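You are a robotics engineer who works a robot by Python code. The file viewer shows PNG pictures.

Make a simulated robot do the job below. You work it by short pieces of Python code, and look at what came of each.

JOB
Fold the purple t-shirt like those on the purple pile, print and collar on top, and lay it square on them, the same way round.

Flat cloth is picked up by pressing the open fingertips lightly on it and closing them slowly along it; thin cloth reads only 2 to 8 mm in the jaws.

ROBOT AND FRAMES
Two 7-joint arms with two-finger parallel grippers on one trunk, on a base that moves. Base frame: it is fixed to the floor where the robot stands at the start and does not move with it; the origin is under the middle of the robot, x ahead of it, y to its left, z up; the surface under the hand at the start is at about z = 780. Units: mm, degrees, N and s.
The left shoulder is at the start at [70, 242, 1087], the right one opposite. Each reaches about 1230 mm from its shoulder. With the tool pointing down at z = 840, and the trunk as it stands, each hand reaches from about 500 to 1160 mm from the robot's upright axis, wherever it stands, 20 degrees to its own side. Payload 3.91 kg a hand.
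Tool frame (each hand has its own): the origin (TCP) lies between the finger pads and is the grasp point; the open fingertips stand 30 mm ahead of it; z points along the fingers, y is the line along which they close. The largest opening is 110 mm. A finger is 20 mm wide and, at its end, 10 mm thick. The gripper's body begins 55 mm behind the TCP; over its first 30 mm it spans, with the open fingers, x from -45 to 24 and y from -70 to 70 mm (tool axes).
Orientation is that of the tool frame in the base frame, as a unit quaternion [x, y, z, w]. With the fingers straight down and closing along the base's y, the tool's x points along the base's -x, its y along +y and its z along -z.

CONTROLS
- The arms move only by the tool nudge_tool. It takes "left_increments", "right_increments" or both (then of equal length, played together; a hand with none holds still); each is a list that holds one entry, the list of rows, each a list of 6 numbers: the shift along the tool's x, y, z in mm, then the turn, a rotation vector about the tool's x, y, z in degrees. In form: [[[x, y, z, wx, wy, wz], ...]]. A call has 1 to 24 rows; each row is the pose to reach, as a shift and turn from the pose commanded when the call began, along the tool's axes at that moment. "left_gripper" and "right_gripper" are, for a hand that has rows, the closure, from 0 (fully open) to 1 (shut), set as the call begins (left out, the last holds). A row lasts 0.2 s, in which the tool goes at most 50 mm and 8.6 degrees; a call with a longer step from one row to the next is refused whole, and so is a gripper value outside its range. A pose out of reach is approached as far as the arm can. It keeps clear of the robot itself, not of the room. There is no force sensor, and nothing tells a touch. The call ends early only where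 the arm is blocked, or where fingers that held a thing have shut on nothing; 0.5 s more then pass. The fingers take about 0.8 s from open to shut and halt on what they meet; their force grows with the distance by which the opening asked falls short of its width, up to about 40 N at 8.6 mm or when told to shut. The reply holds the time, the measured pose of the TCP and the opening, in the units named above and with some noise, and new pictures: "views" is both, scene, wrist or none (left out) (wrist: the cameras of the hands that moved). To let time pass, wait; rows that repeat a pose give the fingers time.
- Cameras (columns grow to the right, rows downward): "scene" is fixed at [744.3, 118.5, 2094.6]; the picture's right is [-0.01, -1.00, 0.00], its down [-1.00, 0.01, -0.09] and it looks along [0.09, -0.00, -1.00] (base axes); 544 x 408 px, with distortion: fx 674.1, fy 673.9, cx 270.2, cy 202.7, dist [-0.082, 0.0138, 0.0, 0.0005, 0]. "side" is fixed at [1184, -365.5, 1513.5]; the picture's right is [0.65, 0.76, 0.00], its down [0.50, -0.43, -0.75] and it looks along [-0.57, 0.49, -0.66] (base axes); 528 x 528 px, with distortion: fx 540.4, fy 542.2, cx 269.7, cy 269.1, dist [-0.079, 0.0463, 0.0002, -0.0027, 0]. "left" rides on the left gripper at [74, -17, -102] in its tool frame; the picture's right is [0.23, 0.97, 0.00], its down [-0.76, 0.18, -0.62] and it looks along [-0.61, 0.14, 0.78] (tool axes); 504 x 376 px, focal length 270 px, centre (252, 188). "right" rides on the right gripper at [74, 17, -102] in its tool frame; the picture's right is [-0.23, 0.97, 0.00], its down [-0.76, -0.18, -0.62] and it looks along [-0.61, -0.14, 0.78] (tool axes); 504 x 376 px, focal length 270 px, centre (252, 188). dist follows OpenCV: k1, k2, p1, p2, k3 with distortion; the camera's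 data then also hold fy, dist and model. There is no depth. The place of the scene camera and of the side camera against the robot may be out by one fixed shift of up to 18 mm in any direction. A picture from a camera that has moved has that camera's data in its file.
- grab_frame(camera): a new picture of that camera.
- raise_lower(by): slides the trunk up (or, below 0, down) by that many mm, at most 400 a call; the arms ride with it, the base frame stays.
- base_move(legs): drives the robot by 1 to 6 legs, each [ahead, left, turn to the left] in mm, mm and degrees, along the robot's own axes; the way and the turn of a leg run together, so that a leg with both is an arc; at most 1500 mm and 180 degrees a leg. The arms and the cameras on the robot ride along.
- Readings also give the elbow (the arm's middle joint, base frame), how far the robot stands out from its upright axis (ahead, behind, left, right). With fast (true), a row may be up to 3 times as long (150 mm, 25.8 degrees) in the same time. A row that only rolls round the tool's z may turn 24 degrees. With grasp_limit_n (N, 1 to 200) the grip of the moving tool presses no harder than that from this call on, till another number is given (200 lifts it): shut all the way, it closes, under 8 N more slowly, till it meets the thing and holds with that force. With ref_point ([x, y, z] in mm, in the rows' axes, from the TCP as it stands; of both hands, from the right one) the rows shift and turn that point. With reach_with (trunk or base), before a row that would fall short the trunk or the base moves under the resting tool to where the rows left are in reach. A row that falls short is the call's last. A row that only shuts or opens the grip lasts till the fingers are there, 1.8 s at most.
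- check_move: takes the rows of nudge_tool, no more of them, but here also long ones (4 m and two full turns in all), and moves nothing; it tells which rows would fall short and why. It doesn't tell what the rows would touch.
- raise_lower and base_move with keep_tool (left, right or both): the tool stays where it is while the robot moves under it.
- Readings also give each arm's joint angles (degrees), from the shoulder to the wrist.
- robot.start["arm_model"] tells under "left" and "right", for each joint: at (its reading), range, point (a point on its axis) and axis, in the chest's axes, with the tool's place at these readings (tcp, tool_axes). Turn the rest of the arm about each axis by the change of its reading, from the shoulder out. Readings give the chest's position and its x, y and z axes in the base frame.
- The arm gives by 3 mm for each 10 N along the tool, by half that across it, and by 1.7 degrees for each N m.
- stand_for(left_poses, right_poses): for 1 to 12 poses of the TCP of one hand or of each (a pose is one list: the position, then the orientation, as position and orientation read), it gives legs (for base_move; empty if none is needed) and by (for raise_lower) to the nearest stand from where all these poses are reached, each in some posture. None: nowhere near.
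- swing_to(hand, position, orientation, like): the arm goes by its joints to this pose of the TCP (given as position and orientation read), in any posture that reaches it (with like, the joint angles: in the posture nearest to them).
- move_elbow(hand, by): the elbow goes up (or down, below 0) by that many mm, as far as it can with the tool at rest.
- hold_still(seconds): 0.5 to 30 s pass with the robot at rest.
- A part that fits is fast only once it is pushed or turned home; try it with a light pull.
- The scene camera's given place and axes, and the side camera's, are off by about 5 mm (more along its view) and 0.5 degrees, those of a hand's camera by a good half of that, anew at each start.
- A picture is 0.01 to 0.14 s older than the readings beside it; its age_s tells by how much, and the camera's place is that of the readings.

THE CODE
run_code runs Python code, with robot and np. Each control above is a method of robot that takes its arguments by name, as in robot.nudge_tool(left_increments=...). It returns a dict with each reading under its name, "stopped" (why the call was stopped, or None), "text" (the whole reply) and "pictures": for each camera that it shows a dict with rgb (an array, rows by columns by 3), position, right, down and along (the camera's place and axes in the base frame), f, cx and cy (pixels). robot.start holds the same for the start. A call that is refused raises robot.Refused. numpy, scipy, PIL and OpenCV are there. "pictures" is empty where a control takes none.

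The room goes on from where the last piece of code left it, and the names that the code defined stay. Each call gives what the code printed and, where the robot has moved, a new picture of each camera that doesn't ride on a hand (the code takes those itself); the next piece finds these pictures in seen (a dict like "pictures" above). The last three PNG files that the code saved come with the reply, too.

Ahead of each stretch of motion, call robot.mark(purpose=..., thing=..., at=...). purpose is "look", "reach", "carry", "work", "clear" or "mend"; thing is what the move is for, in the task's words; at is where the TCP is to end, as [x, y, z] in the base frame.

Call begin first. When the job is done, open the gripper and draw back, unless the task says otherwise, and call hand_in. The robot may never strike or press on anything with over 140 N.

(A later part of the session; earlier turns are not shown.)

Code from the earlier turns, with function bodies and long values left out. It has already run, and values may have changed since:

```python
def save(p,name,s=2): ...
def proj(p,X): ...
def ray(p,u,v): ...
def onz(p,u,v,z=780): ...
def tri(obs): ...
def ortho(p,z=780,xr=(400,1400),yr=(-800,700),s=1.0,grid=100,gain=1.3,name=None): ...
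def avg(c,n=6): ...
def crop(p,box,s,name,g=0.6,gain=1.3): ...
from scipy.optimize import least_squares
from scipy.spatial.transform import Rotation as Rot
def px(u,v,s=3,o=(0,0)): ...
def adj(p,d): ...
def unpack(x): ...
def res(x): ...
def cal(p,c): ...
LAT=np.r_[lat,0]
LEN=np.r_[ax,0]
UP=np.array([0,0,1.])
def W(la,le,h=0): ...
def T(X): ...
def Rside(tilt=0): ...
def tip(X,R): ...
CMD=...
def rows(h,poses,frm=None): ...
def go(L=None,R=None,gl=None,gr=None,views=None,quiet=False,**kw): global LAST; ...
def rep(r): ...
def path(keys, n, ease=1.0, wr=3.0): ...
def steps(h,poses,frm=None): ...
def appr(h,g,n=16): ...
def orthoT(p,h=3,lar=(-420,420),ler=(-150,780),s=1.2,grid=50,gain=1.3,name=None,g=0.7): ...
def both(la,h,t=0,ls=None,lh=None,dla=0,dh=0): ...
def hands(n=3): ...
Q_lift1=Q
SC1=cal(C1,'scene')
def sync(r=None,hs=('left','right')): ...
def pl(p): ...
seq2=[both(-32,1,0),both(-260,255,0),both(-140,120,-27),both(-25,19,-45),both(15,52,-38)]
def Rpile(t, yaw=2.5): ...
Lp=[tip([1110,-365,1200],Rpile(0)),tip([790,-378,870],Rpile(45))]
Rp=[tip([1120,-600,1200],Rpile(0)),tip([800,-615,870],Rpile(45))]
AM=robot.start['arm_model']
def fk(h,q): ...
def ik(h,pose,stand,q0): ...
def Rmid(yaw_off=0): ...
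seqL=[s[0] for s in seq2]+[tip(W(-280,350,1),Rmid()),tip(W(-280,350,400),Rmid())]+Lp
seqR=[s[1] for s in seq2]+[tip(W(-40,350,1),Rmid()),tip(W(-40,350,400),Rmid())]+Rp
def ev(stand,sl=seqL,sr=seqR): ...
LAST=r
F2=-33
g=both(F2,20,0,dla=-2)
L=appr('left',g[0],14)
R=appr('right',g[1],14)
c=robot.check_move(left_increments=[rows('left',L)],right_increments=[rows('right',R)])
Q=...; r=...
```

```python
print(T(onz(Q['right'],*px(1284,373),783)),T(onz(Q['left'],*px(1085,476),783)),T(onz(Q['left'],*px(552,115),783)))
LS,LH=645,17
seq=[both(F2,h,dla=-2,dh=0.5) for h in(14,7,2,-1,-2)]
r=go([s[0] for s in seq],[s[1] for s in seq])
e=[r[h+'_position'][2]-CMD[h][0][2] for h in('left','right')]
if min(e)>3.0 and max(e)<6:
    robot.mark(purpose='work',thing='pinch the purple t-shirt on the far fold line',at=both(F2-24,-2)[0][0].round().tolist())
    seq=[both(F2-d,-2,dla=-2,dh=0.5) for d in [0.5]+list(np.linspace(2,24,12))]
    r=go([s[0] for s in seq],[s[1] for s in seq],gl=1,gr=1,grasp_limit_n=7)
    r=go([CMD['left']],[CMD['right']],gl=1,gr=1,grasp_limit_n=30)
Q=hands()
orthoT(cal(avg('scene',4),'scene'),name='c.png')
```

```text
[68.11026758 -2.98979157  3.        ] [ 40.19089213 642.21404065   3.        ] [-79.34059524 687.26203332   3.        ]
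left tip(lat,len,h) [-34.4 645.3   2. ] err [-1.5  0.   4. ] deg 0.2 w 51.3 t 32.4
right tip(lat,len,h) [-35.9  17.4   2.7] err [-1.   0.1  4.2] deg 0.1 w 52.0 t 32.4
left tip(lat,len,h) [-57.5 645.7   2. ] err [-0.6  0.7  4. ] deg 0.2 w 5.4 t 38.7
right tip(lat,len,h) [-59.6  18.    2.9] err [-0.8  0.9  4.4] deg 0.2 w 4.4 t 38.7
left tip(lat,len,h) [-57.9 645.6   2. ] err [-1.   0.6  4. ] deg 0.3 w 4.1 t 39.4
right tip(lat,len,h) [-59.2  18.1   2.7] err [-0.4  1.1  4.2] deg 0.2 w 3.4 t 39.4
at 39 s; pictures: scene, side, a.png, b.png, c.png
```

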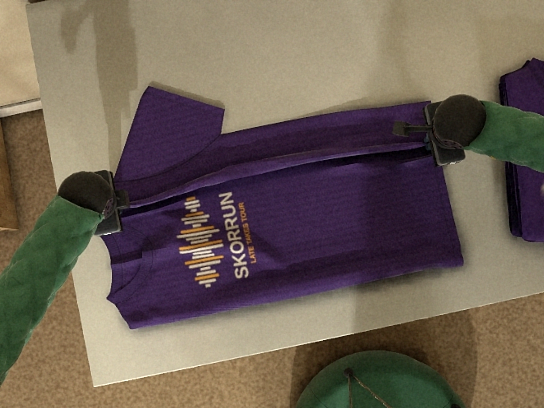

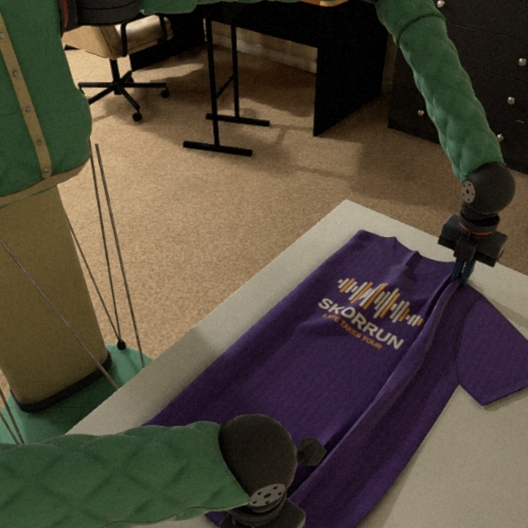

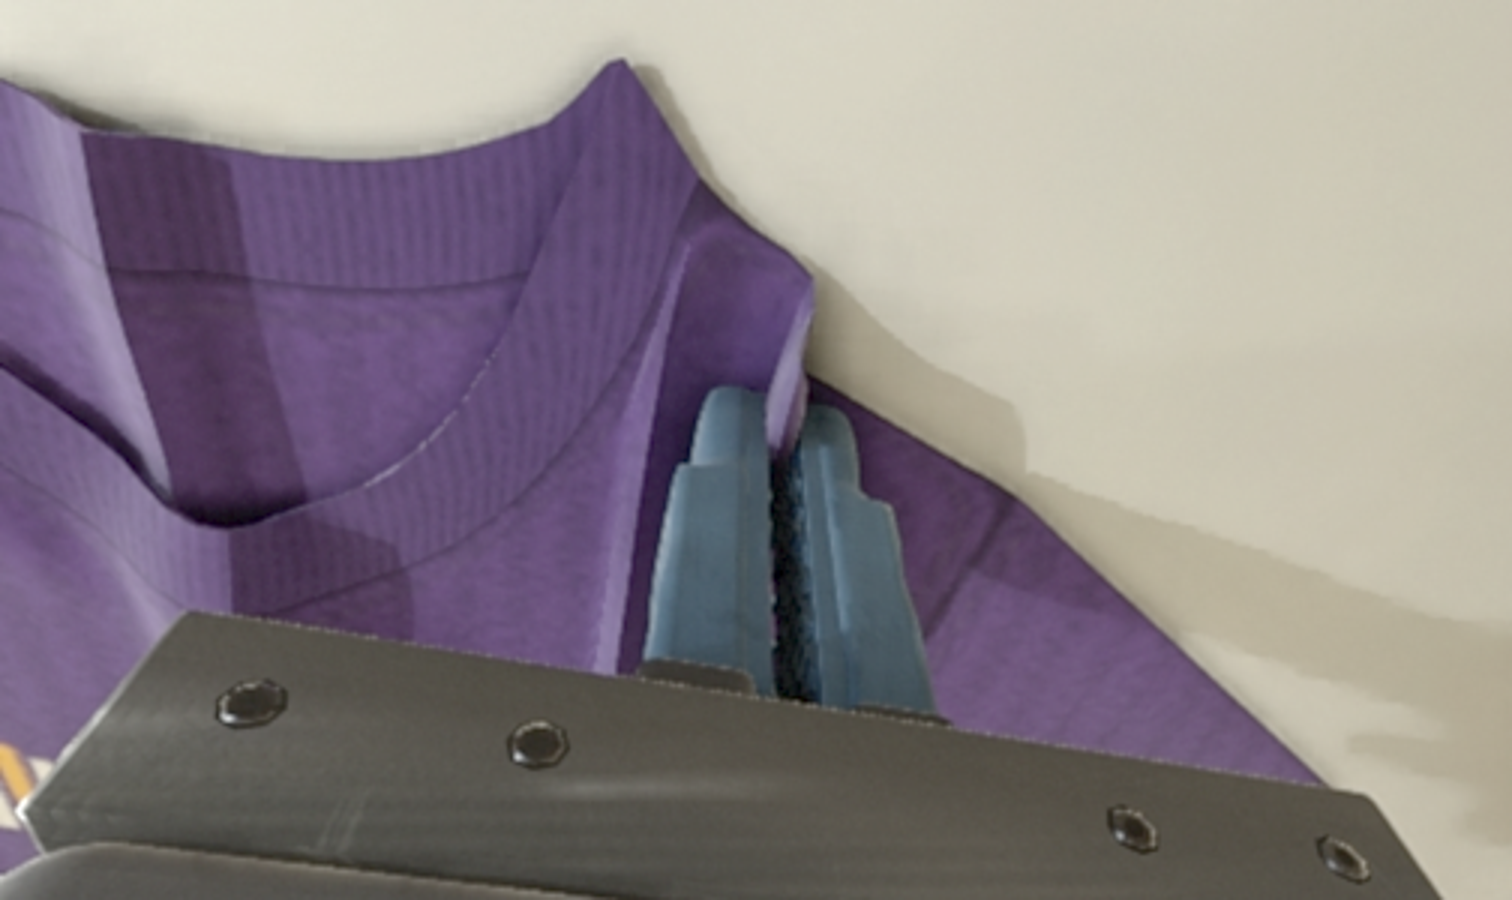

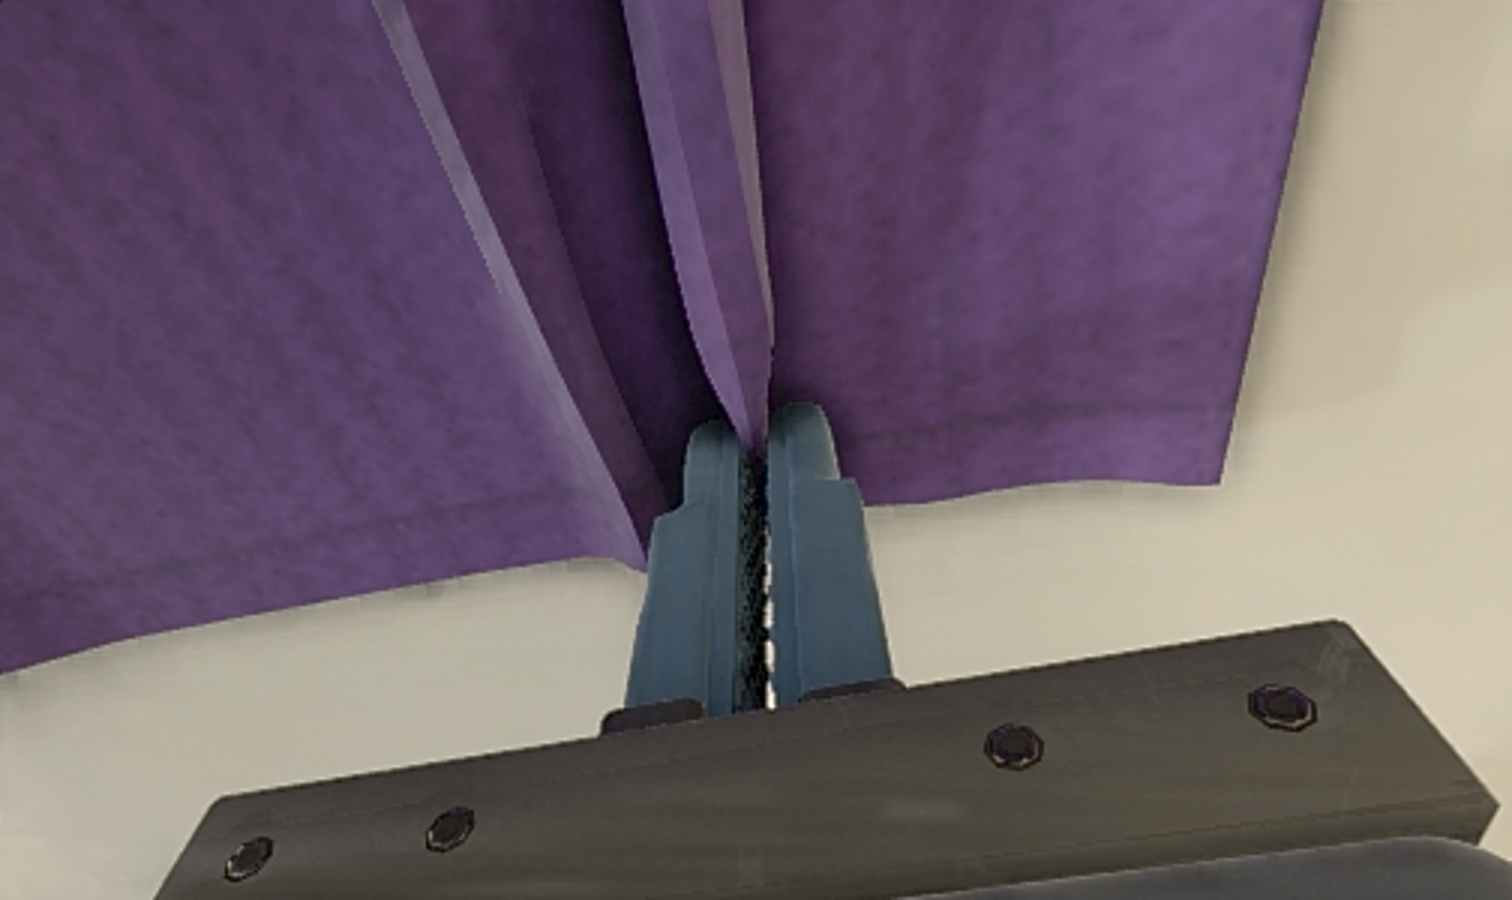

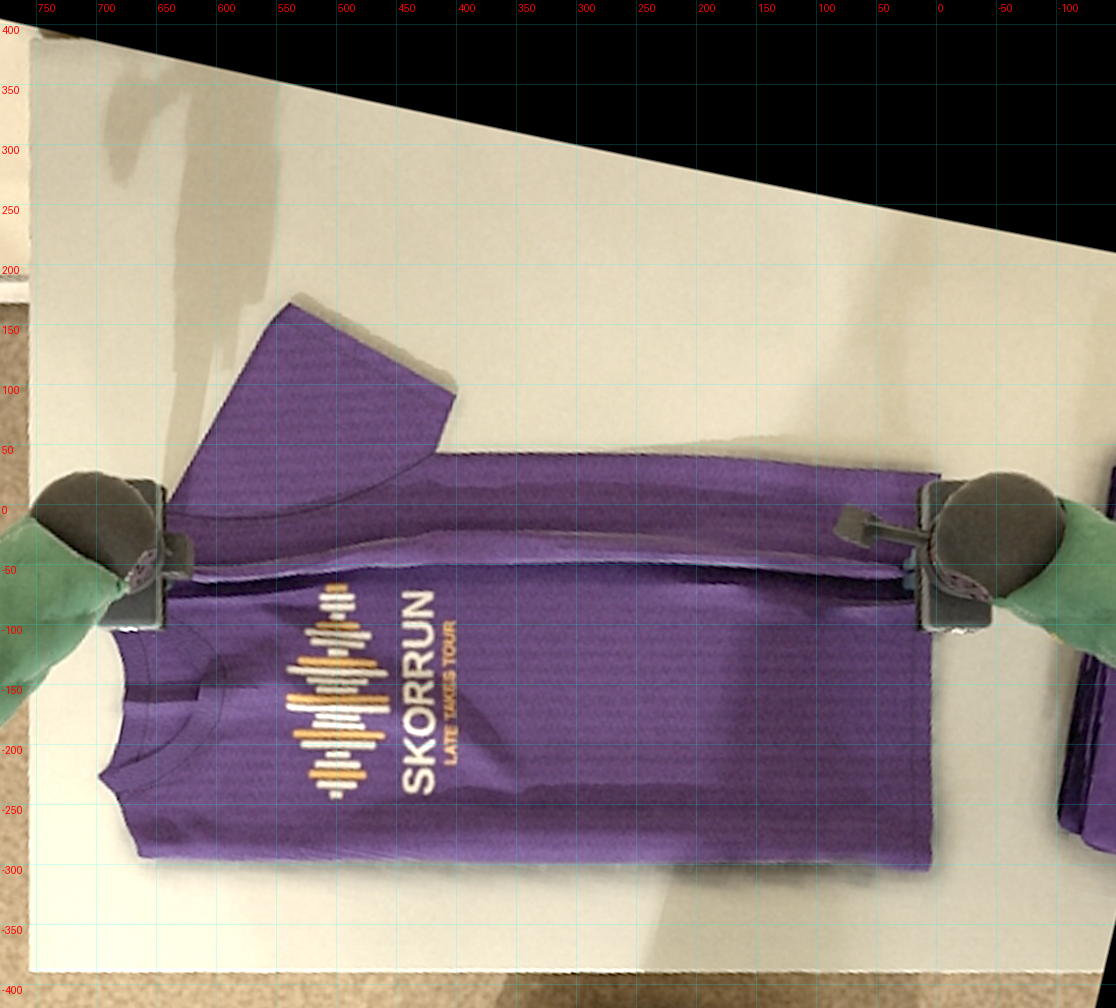

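```python
keys=[both(-72,35,0,LS+1,LH-1,dla=-2),both(-160,128,0,LS+3,LH-3,dla=-2),both(-283,250,0,LS+3,LH-3,dla=-2)]
L=path([CMD['left']]+[k[0] for k in keys],20);R=path([CMD['right']]+[k[1] for k in keys],20)
print(steps('left',L),steps('right',R))
c=robot.check_move(left_increments=[rows('left',L)],right_increments=[rows('right',R)]);print(c['text'])
if 'every row is in reach' in c['text']:
    robot.mark(purpose='work',thing='fold the far side of the purple t-shirt under: lift the fold line',at=L[-1][0].round().tolist())
    r=go(L,R)
    Q=hands()
    S1=avg('side',4);crop(S1,(0,100,528,528),3,'c.png')
```

```text
(np.float64(25.8), np.float64(0.0)) (np.float64(25.7), np.float64(0.0))
every row is in reach
left tip(lat,len,h) [-284.9  648.   251.2] err [-1.8 -0.2  1.2] deg 0.4 w 4.1 t 44.2
right tip(lat,len,h) [-286.3   15.2  252.1] err [-1.5  0.9  2.1] deg 0.2 w 3.4 t 44.2
at 45 s; pictures: scene, side, a.png, b.png, c.png
```

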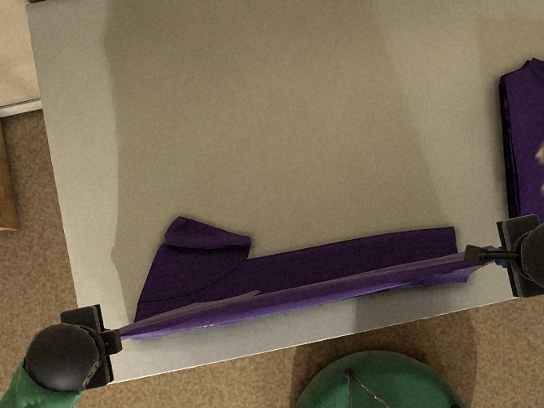

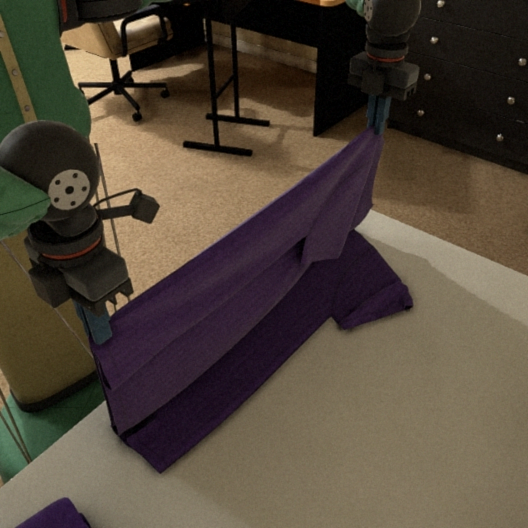

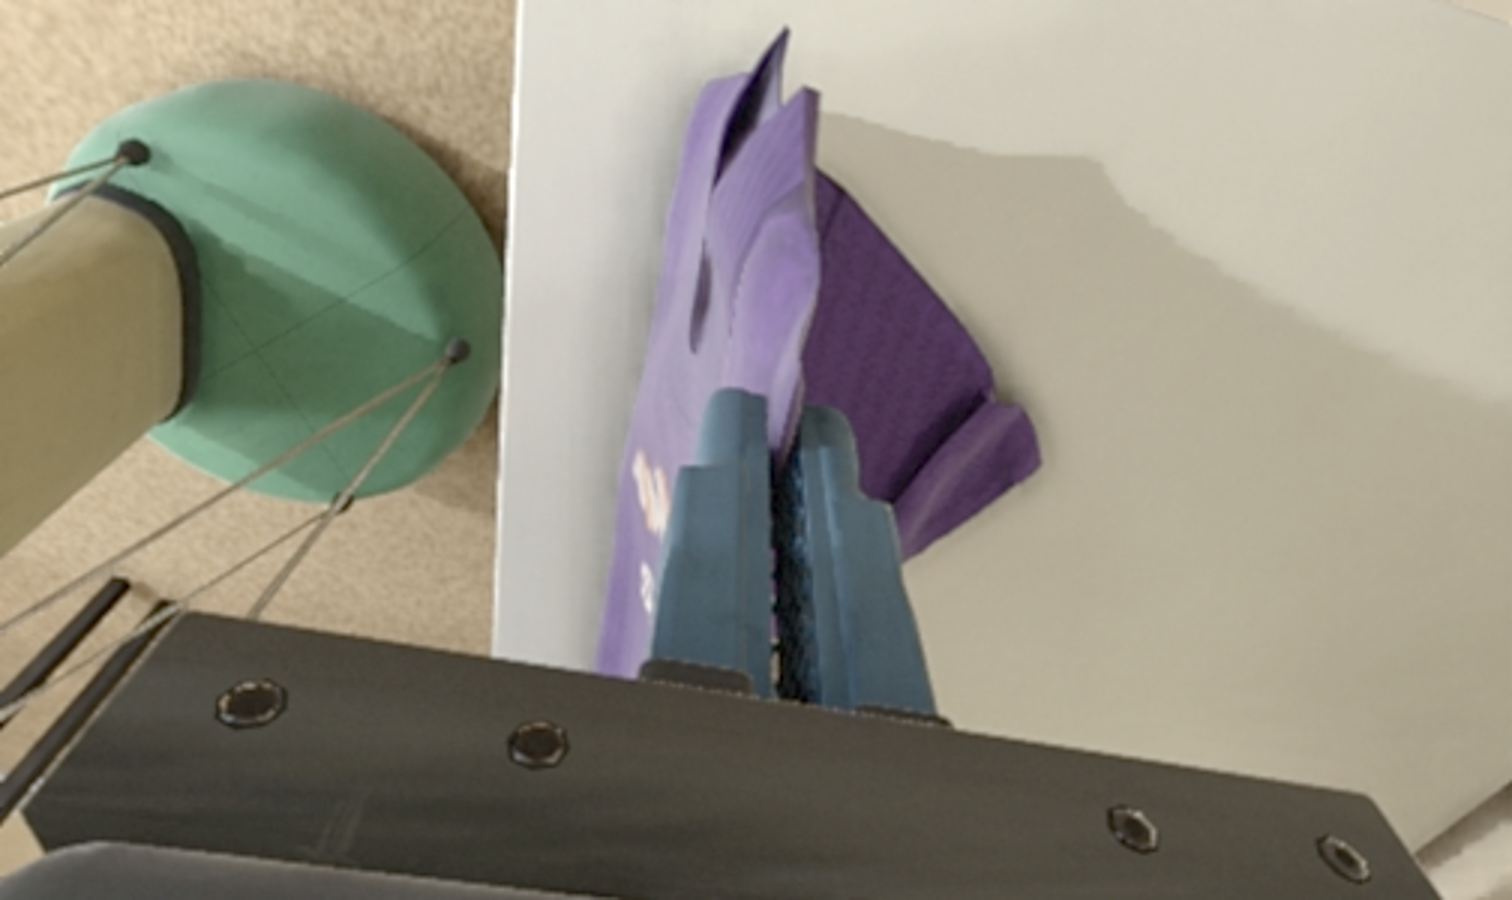

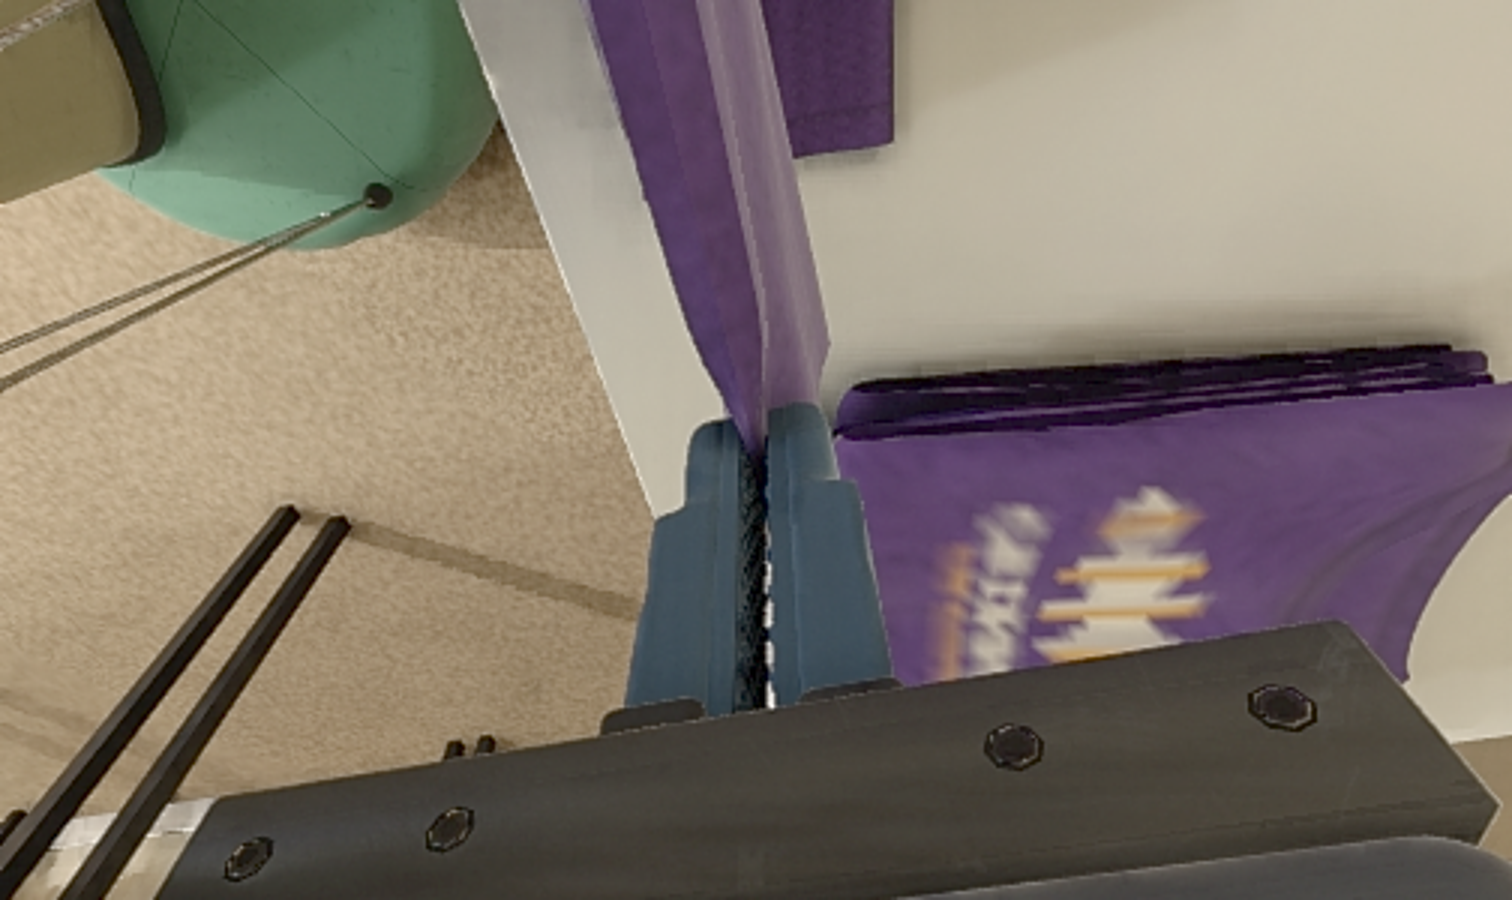

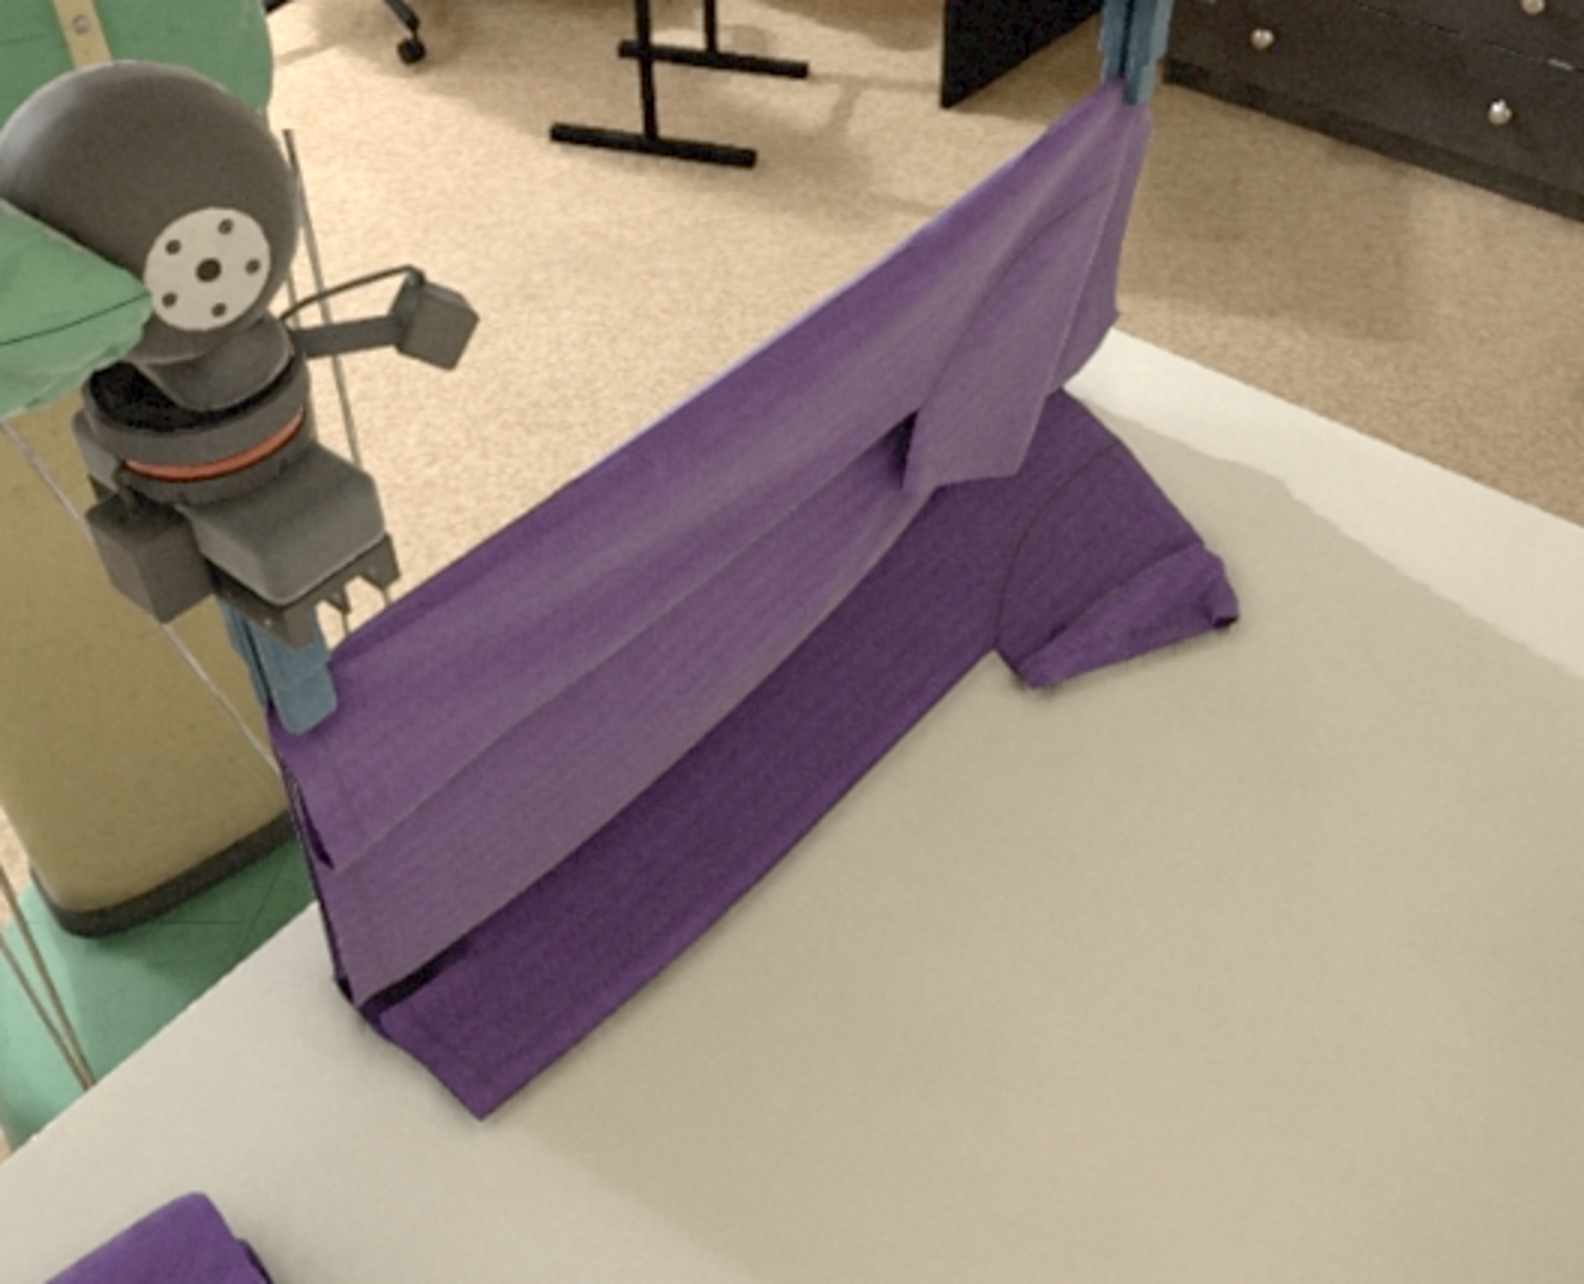

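```python
S1=avg('side',8);C1=avg('scene',8);SD=cal(S1,'side');SC1=cal(C1,'scene')
orthoT(SC1,lar=(-420,0),ler=(-50,760),s=1.8,name='a.png',g=0.55,gain=1.5)
orthoT(SD,lar=(-420,0),ler=(-50,760),s=1.8,name='b.png',g=0.55,gain=1.5)
crop(S1,(270,190,430,350),8,'c.png',g=0.55,gain=1.6)
for u,v in[(1018,472),(905,488),(333,868)]:
    for hh in (20,40,60,120,160): print((u,v),T(onz(SD,*px(u,v,3,(0,100)),780+hh)).round(0))
```

```text
(1018, 472) [-276.  547.   20.]
(1018, 472) [-265.  526.   40.]
(1018, 472) [-254.  505.   60.]
(1018, 472) [-220.  443.  120.]
(1018, 472) [-197.  402.  160.]
(905, 488) [-327.  487.   20.]
(905, 488) [-314.  468.   40.]
(905, 488) [-301.  449.   60.]
(905, 488) [-263.  392.  120.]
(905, 488) [-237.  354.  160.]
(333, 868) [-387.   54.   20.]
(333, 868) [-372.   47.   40.]
(333, 868) [-358.   41.   60.]
(333, 868) [-314.   20.  120.]
(333, 868) [-286.    7.  160.]
at 45 s; pictures: a.png, b.png, c.png
```

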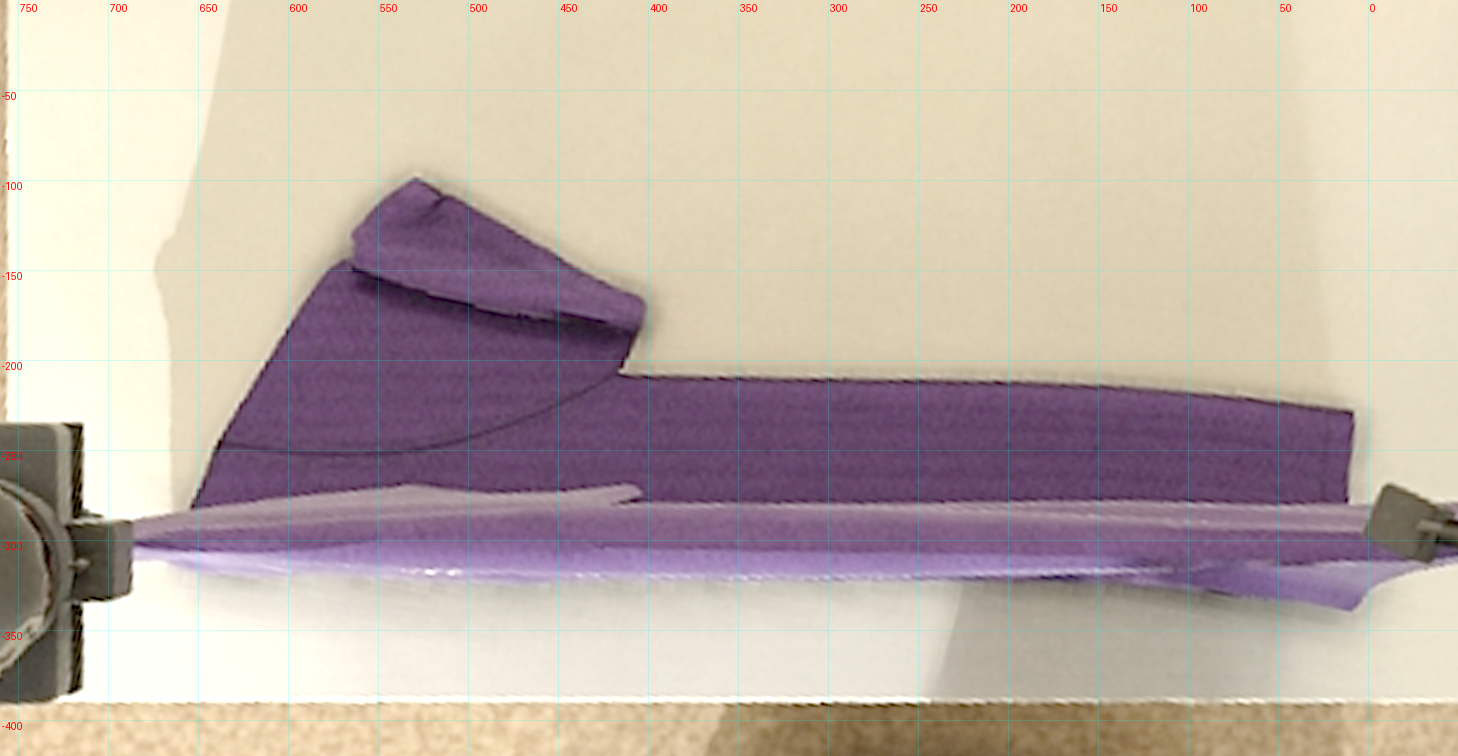

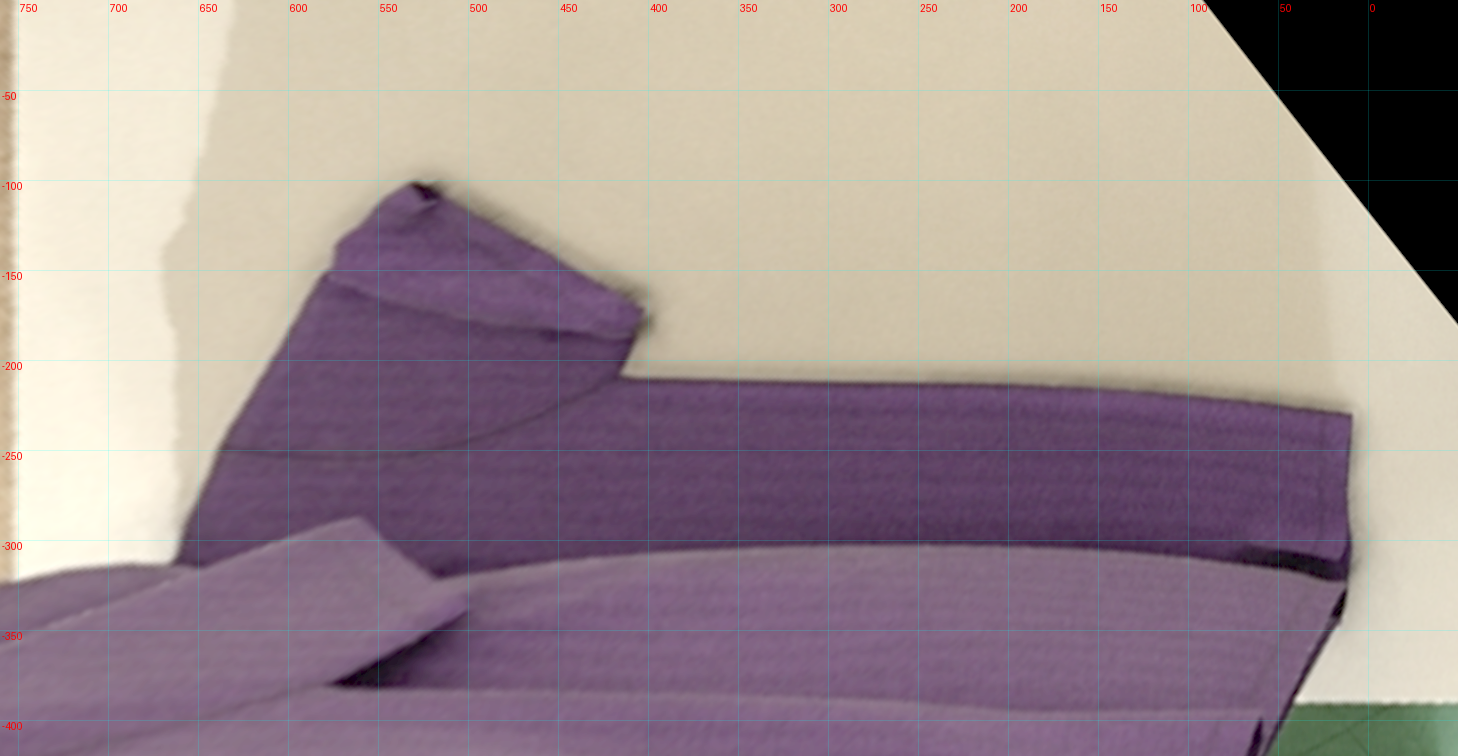

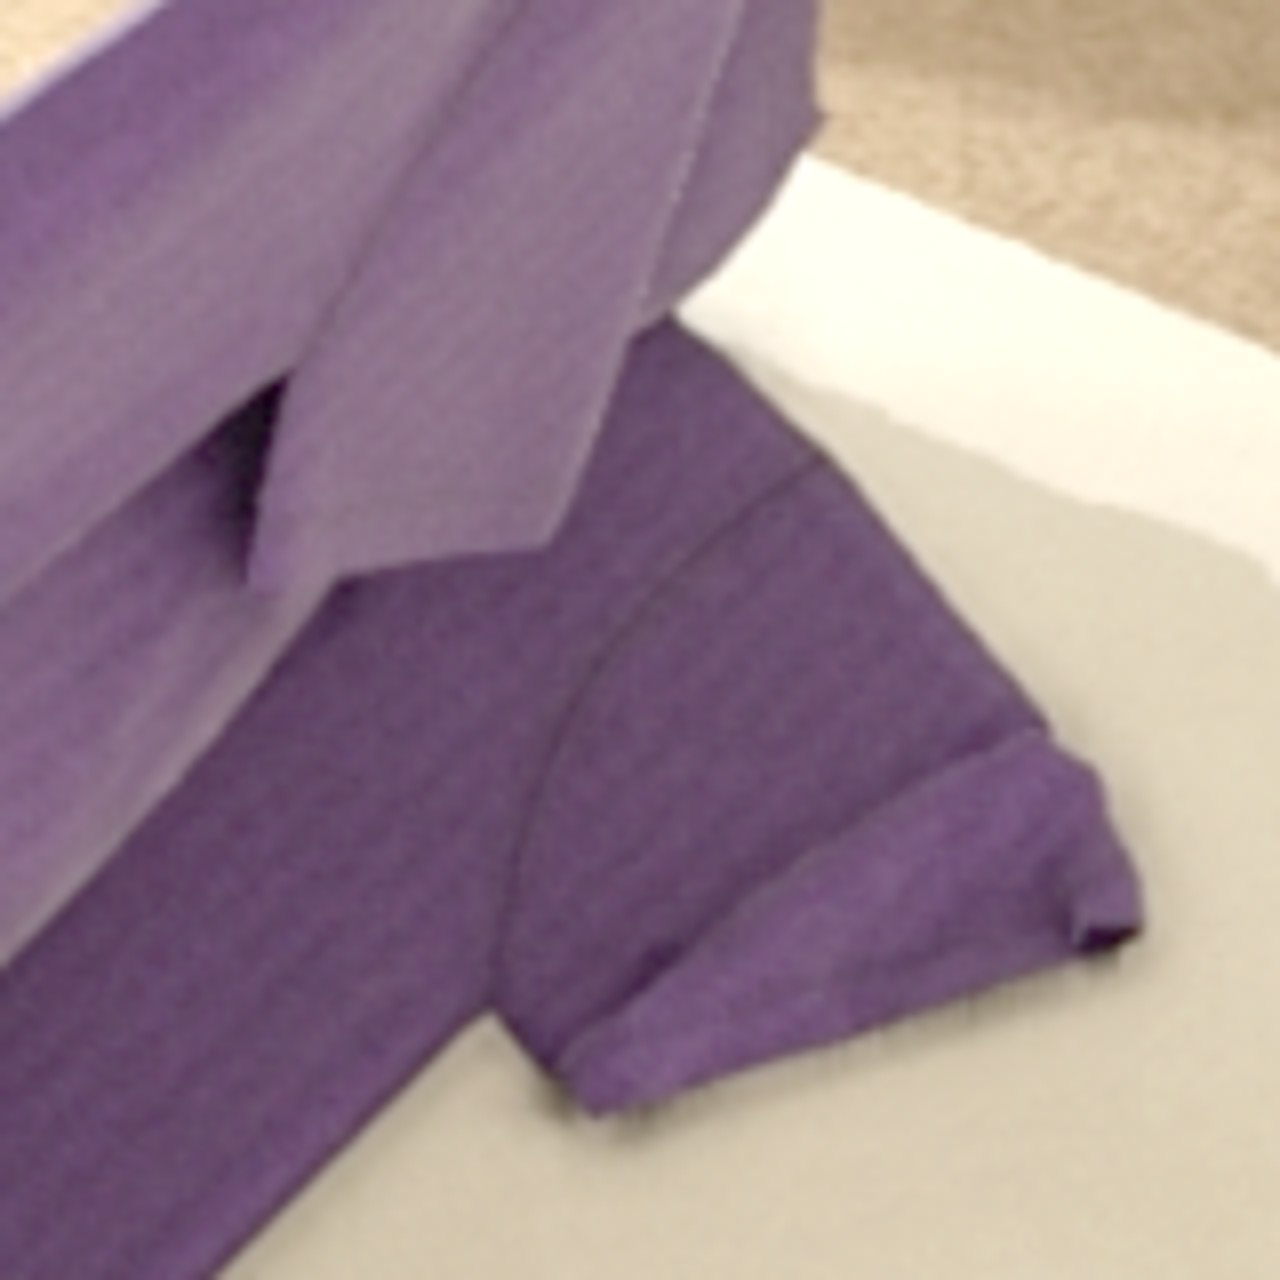

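```python
keys=[both(-274,214,-6,LS+3,LH-3,dla=-5),both(-175,120,-25,LS+3,LH-3,dla=-8),both(-105,52,-39,LS+3,LH-3,dla=-10),both(-68,19,-45,LS+2,LH-2,dla=-11)]
L=path([CMD['left']]+[k[0] for k in keys],22,ease=0.8);R=path([CMD['right']]+[k[1] for k in keys],22,ease=0.8)
print(steps('left',L),steps('right',R))
ex=[both(-48,28,-45,dla=-11),both(-28,52,-38,dla=-11)]
c=robot.check_move(left_increments=[rows('left',L+[e[0] for e in ex])],right_increments=[rows('right',R+[e[1] for e in ex])]);print(c['text'])
if 'every row is in reach' in c['text']:
    robot.mark(purpose='work',thing='fold the far side of the purple t-shirt under: lay it down',at=L[-1][0].round().tolist())
    r=go(L,R)
    Q=hands()
    orthoT(cal(avg('scene',4),'scene'),h=10,lar=(-420,100),ler=(-50,760),s=1.8,name='c.png')
```

```text
(np.float64(22.5), np.float64(2.9)) (np.float64(22.5), np.float64(2.9))
every row is in reach
left tip(lat,len,h) [-69.5 646.3  20.1] err [-1.4 -1.   1.1] deg 0.1 w 4.1 t 50.4
right tip(lat,len,h) [-79.7  16.4  21. ] err [-1.   1.2  2.1] deg 0.2 w 3.4 t 50.4
at 50 s; pictures: scene, side, a.png, b.png, c.png
```

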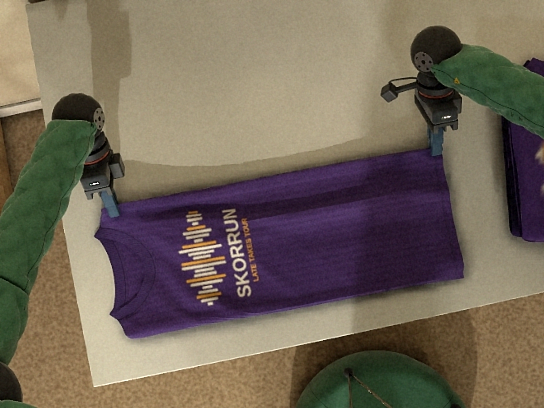

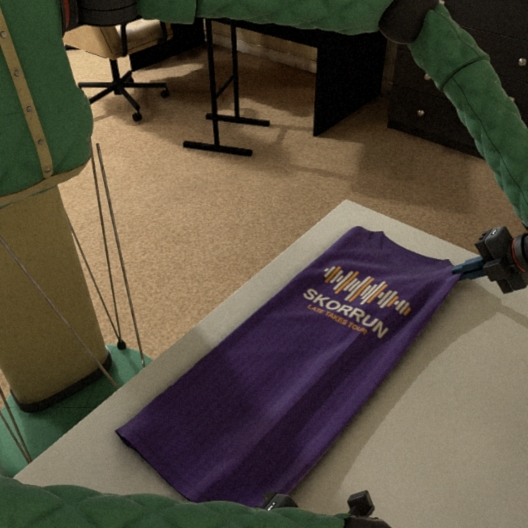

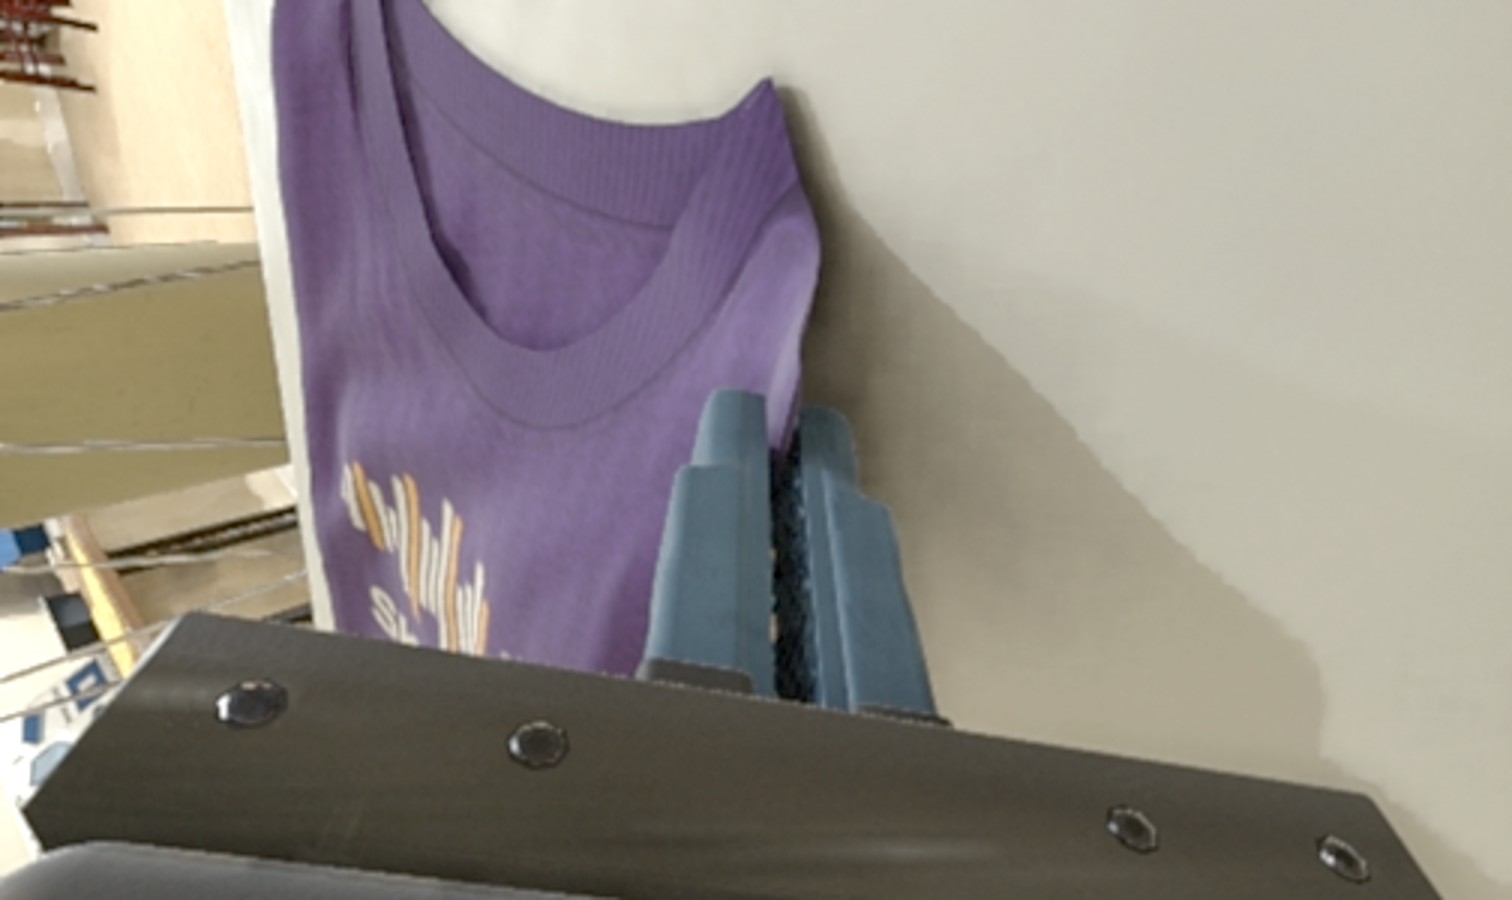

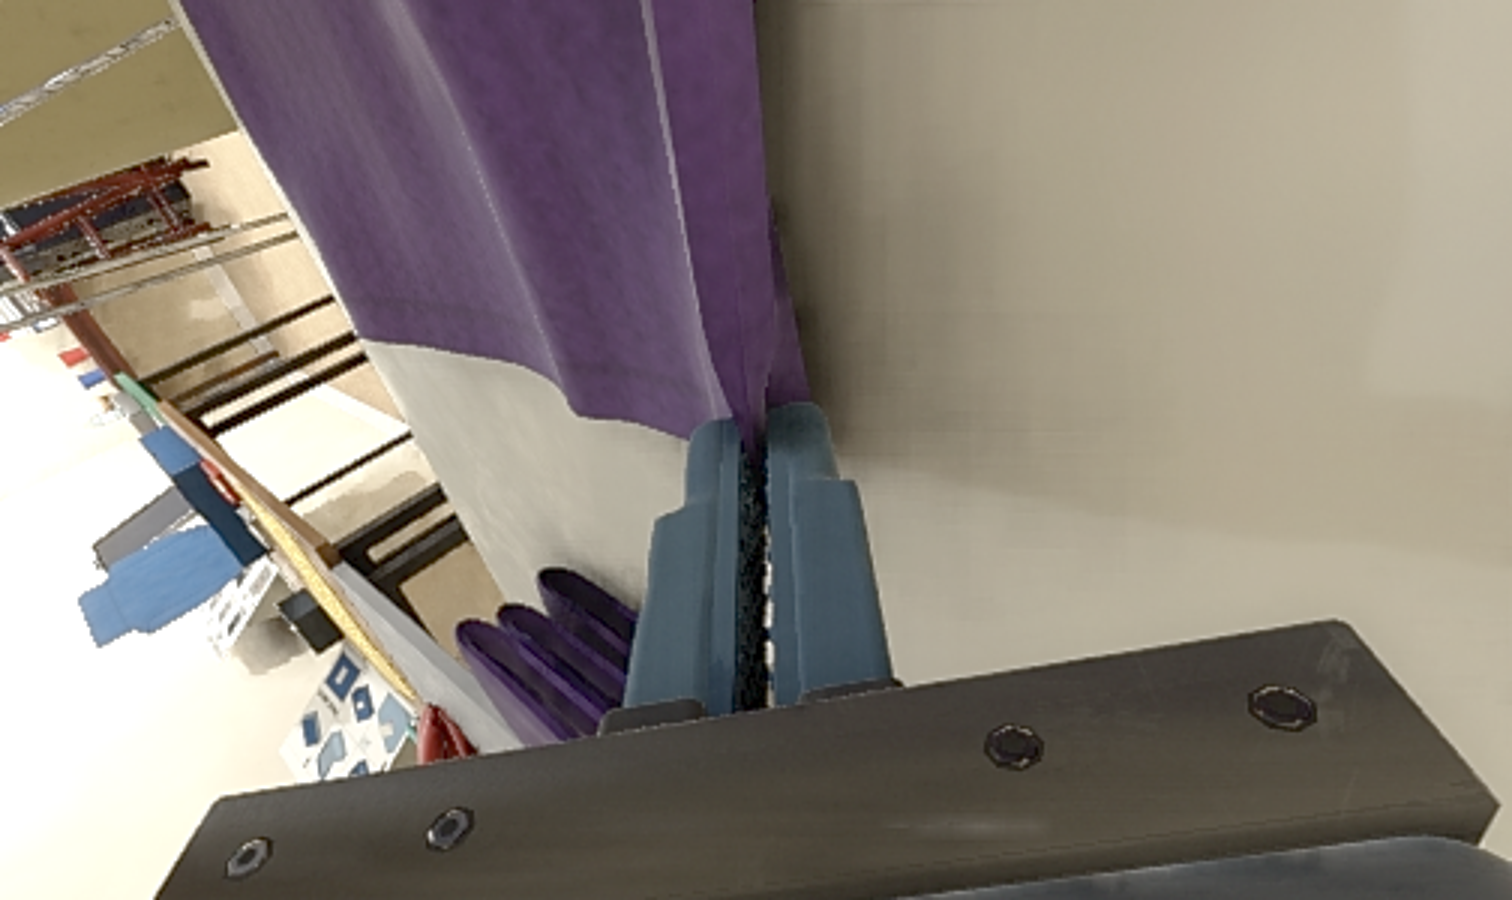

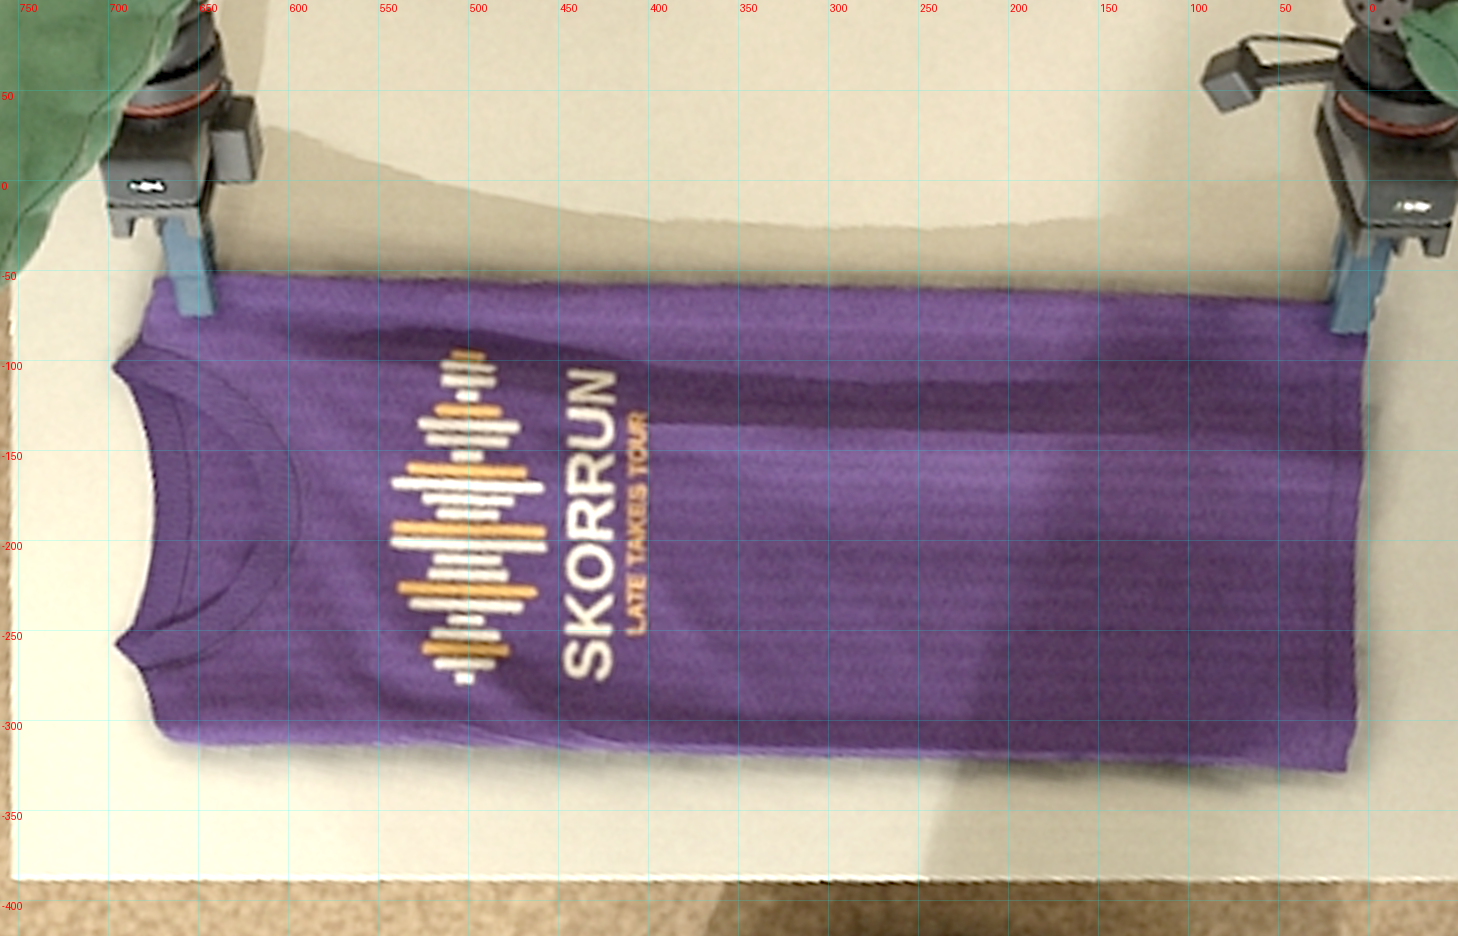

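```python
k=both(-53,18,-45,LS+2,LH-2,dla=-11)
L=path([CMD['left'],k[0]],4);R=path([CMD['right'],k[1]],4)
robot.mark(purpose='work',thing='fold the far side of the purple t-shirt under: set the width',at=L[-1][0].round().tolist())
r=go(L,R)
Q=hands()
orthoT(cal(avg('scene',4),'scene'),h=10,lar=(-420,100),ler=(-50,760),s=1.8,name='c.png')
S1=avg('side',6);crop(S1,(90,200,490,528),4,'a.png',g=0.55,gain=1.6)
```

```text
left tip(lat,len,h) [-54.5 646.5  19.5] err [-1.4 -0.8  1.5] deg 0.2 w 4.1 t 51.5
right tip(lat,len,h) [-64.5  16.   19.9] err [-0.8  0.9  2. ] deg 0.2 w 3.4 t 51.5
at 52 s; pictures: scene, side, b.png, c.png, a.png
```

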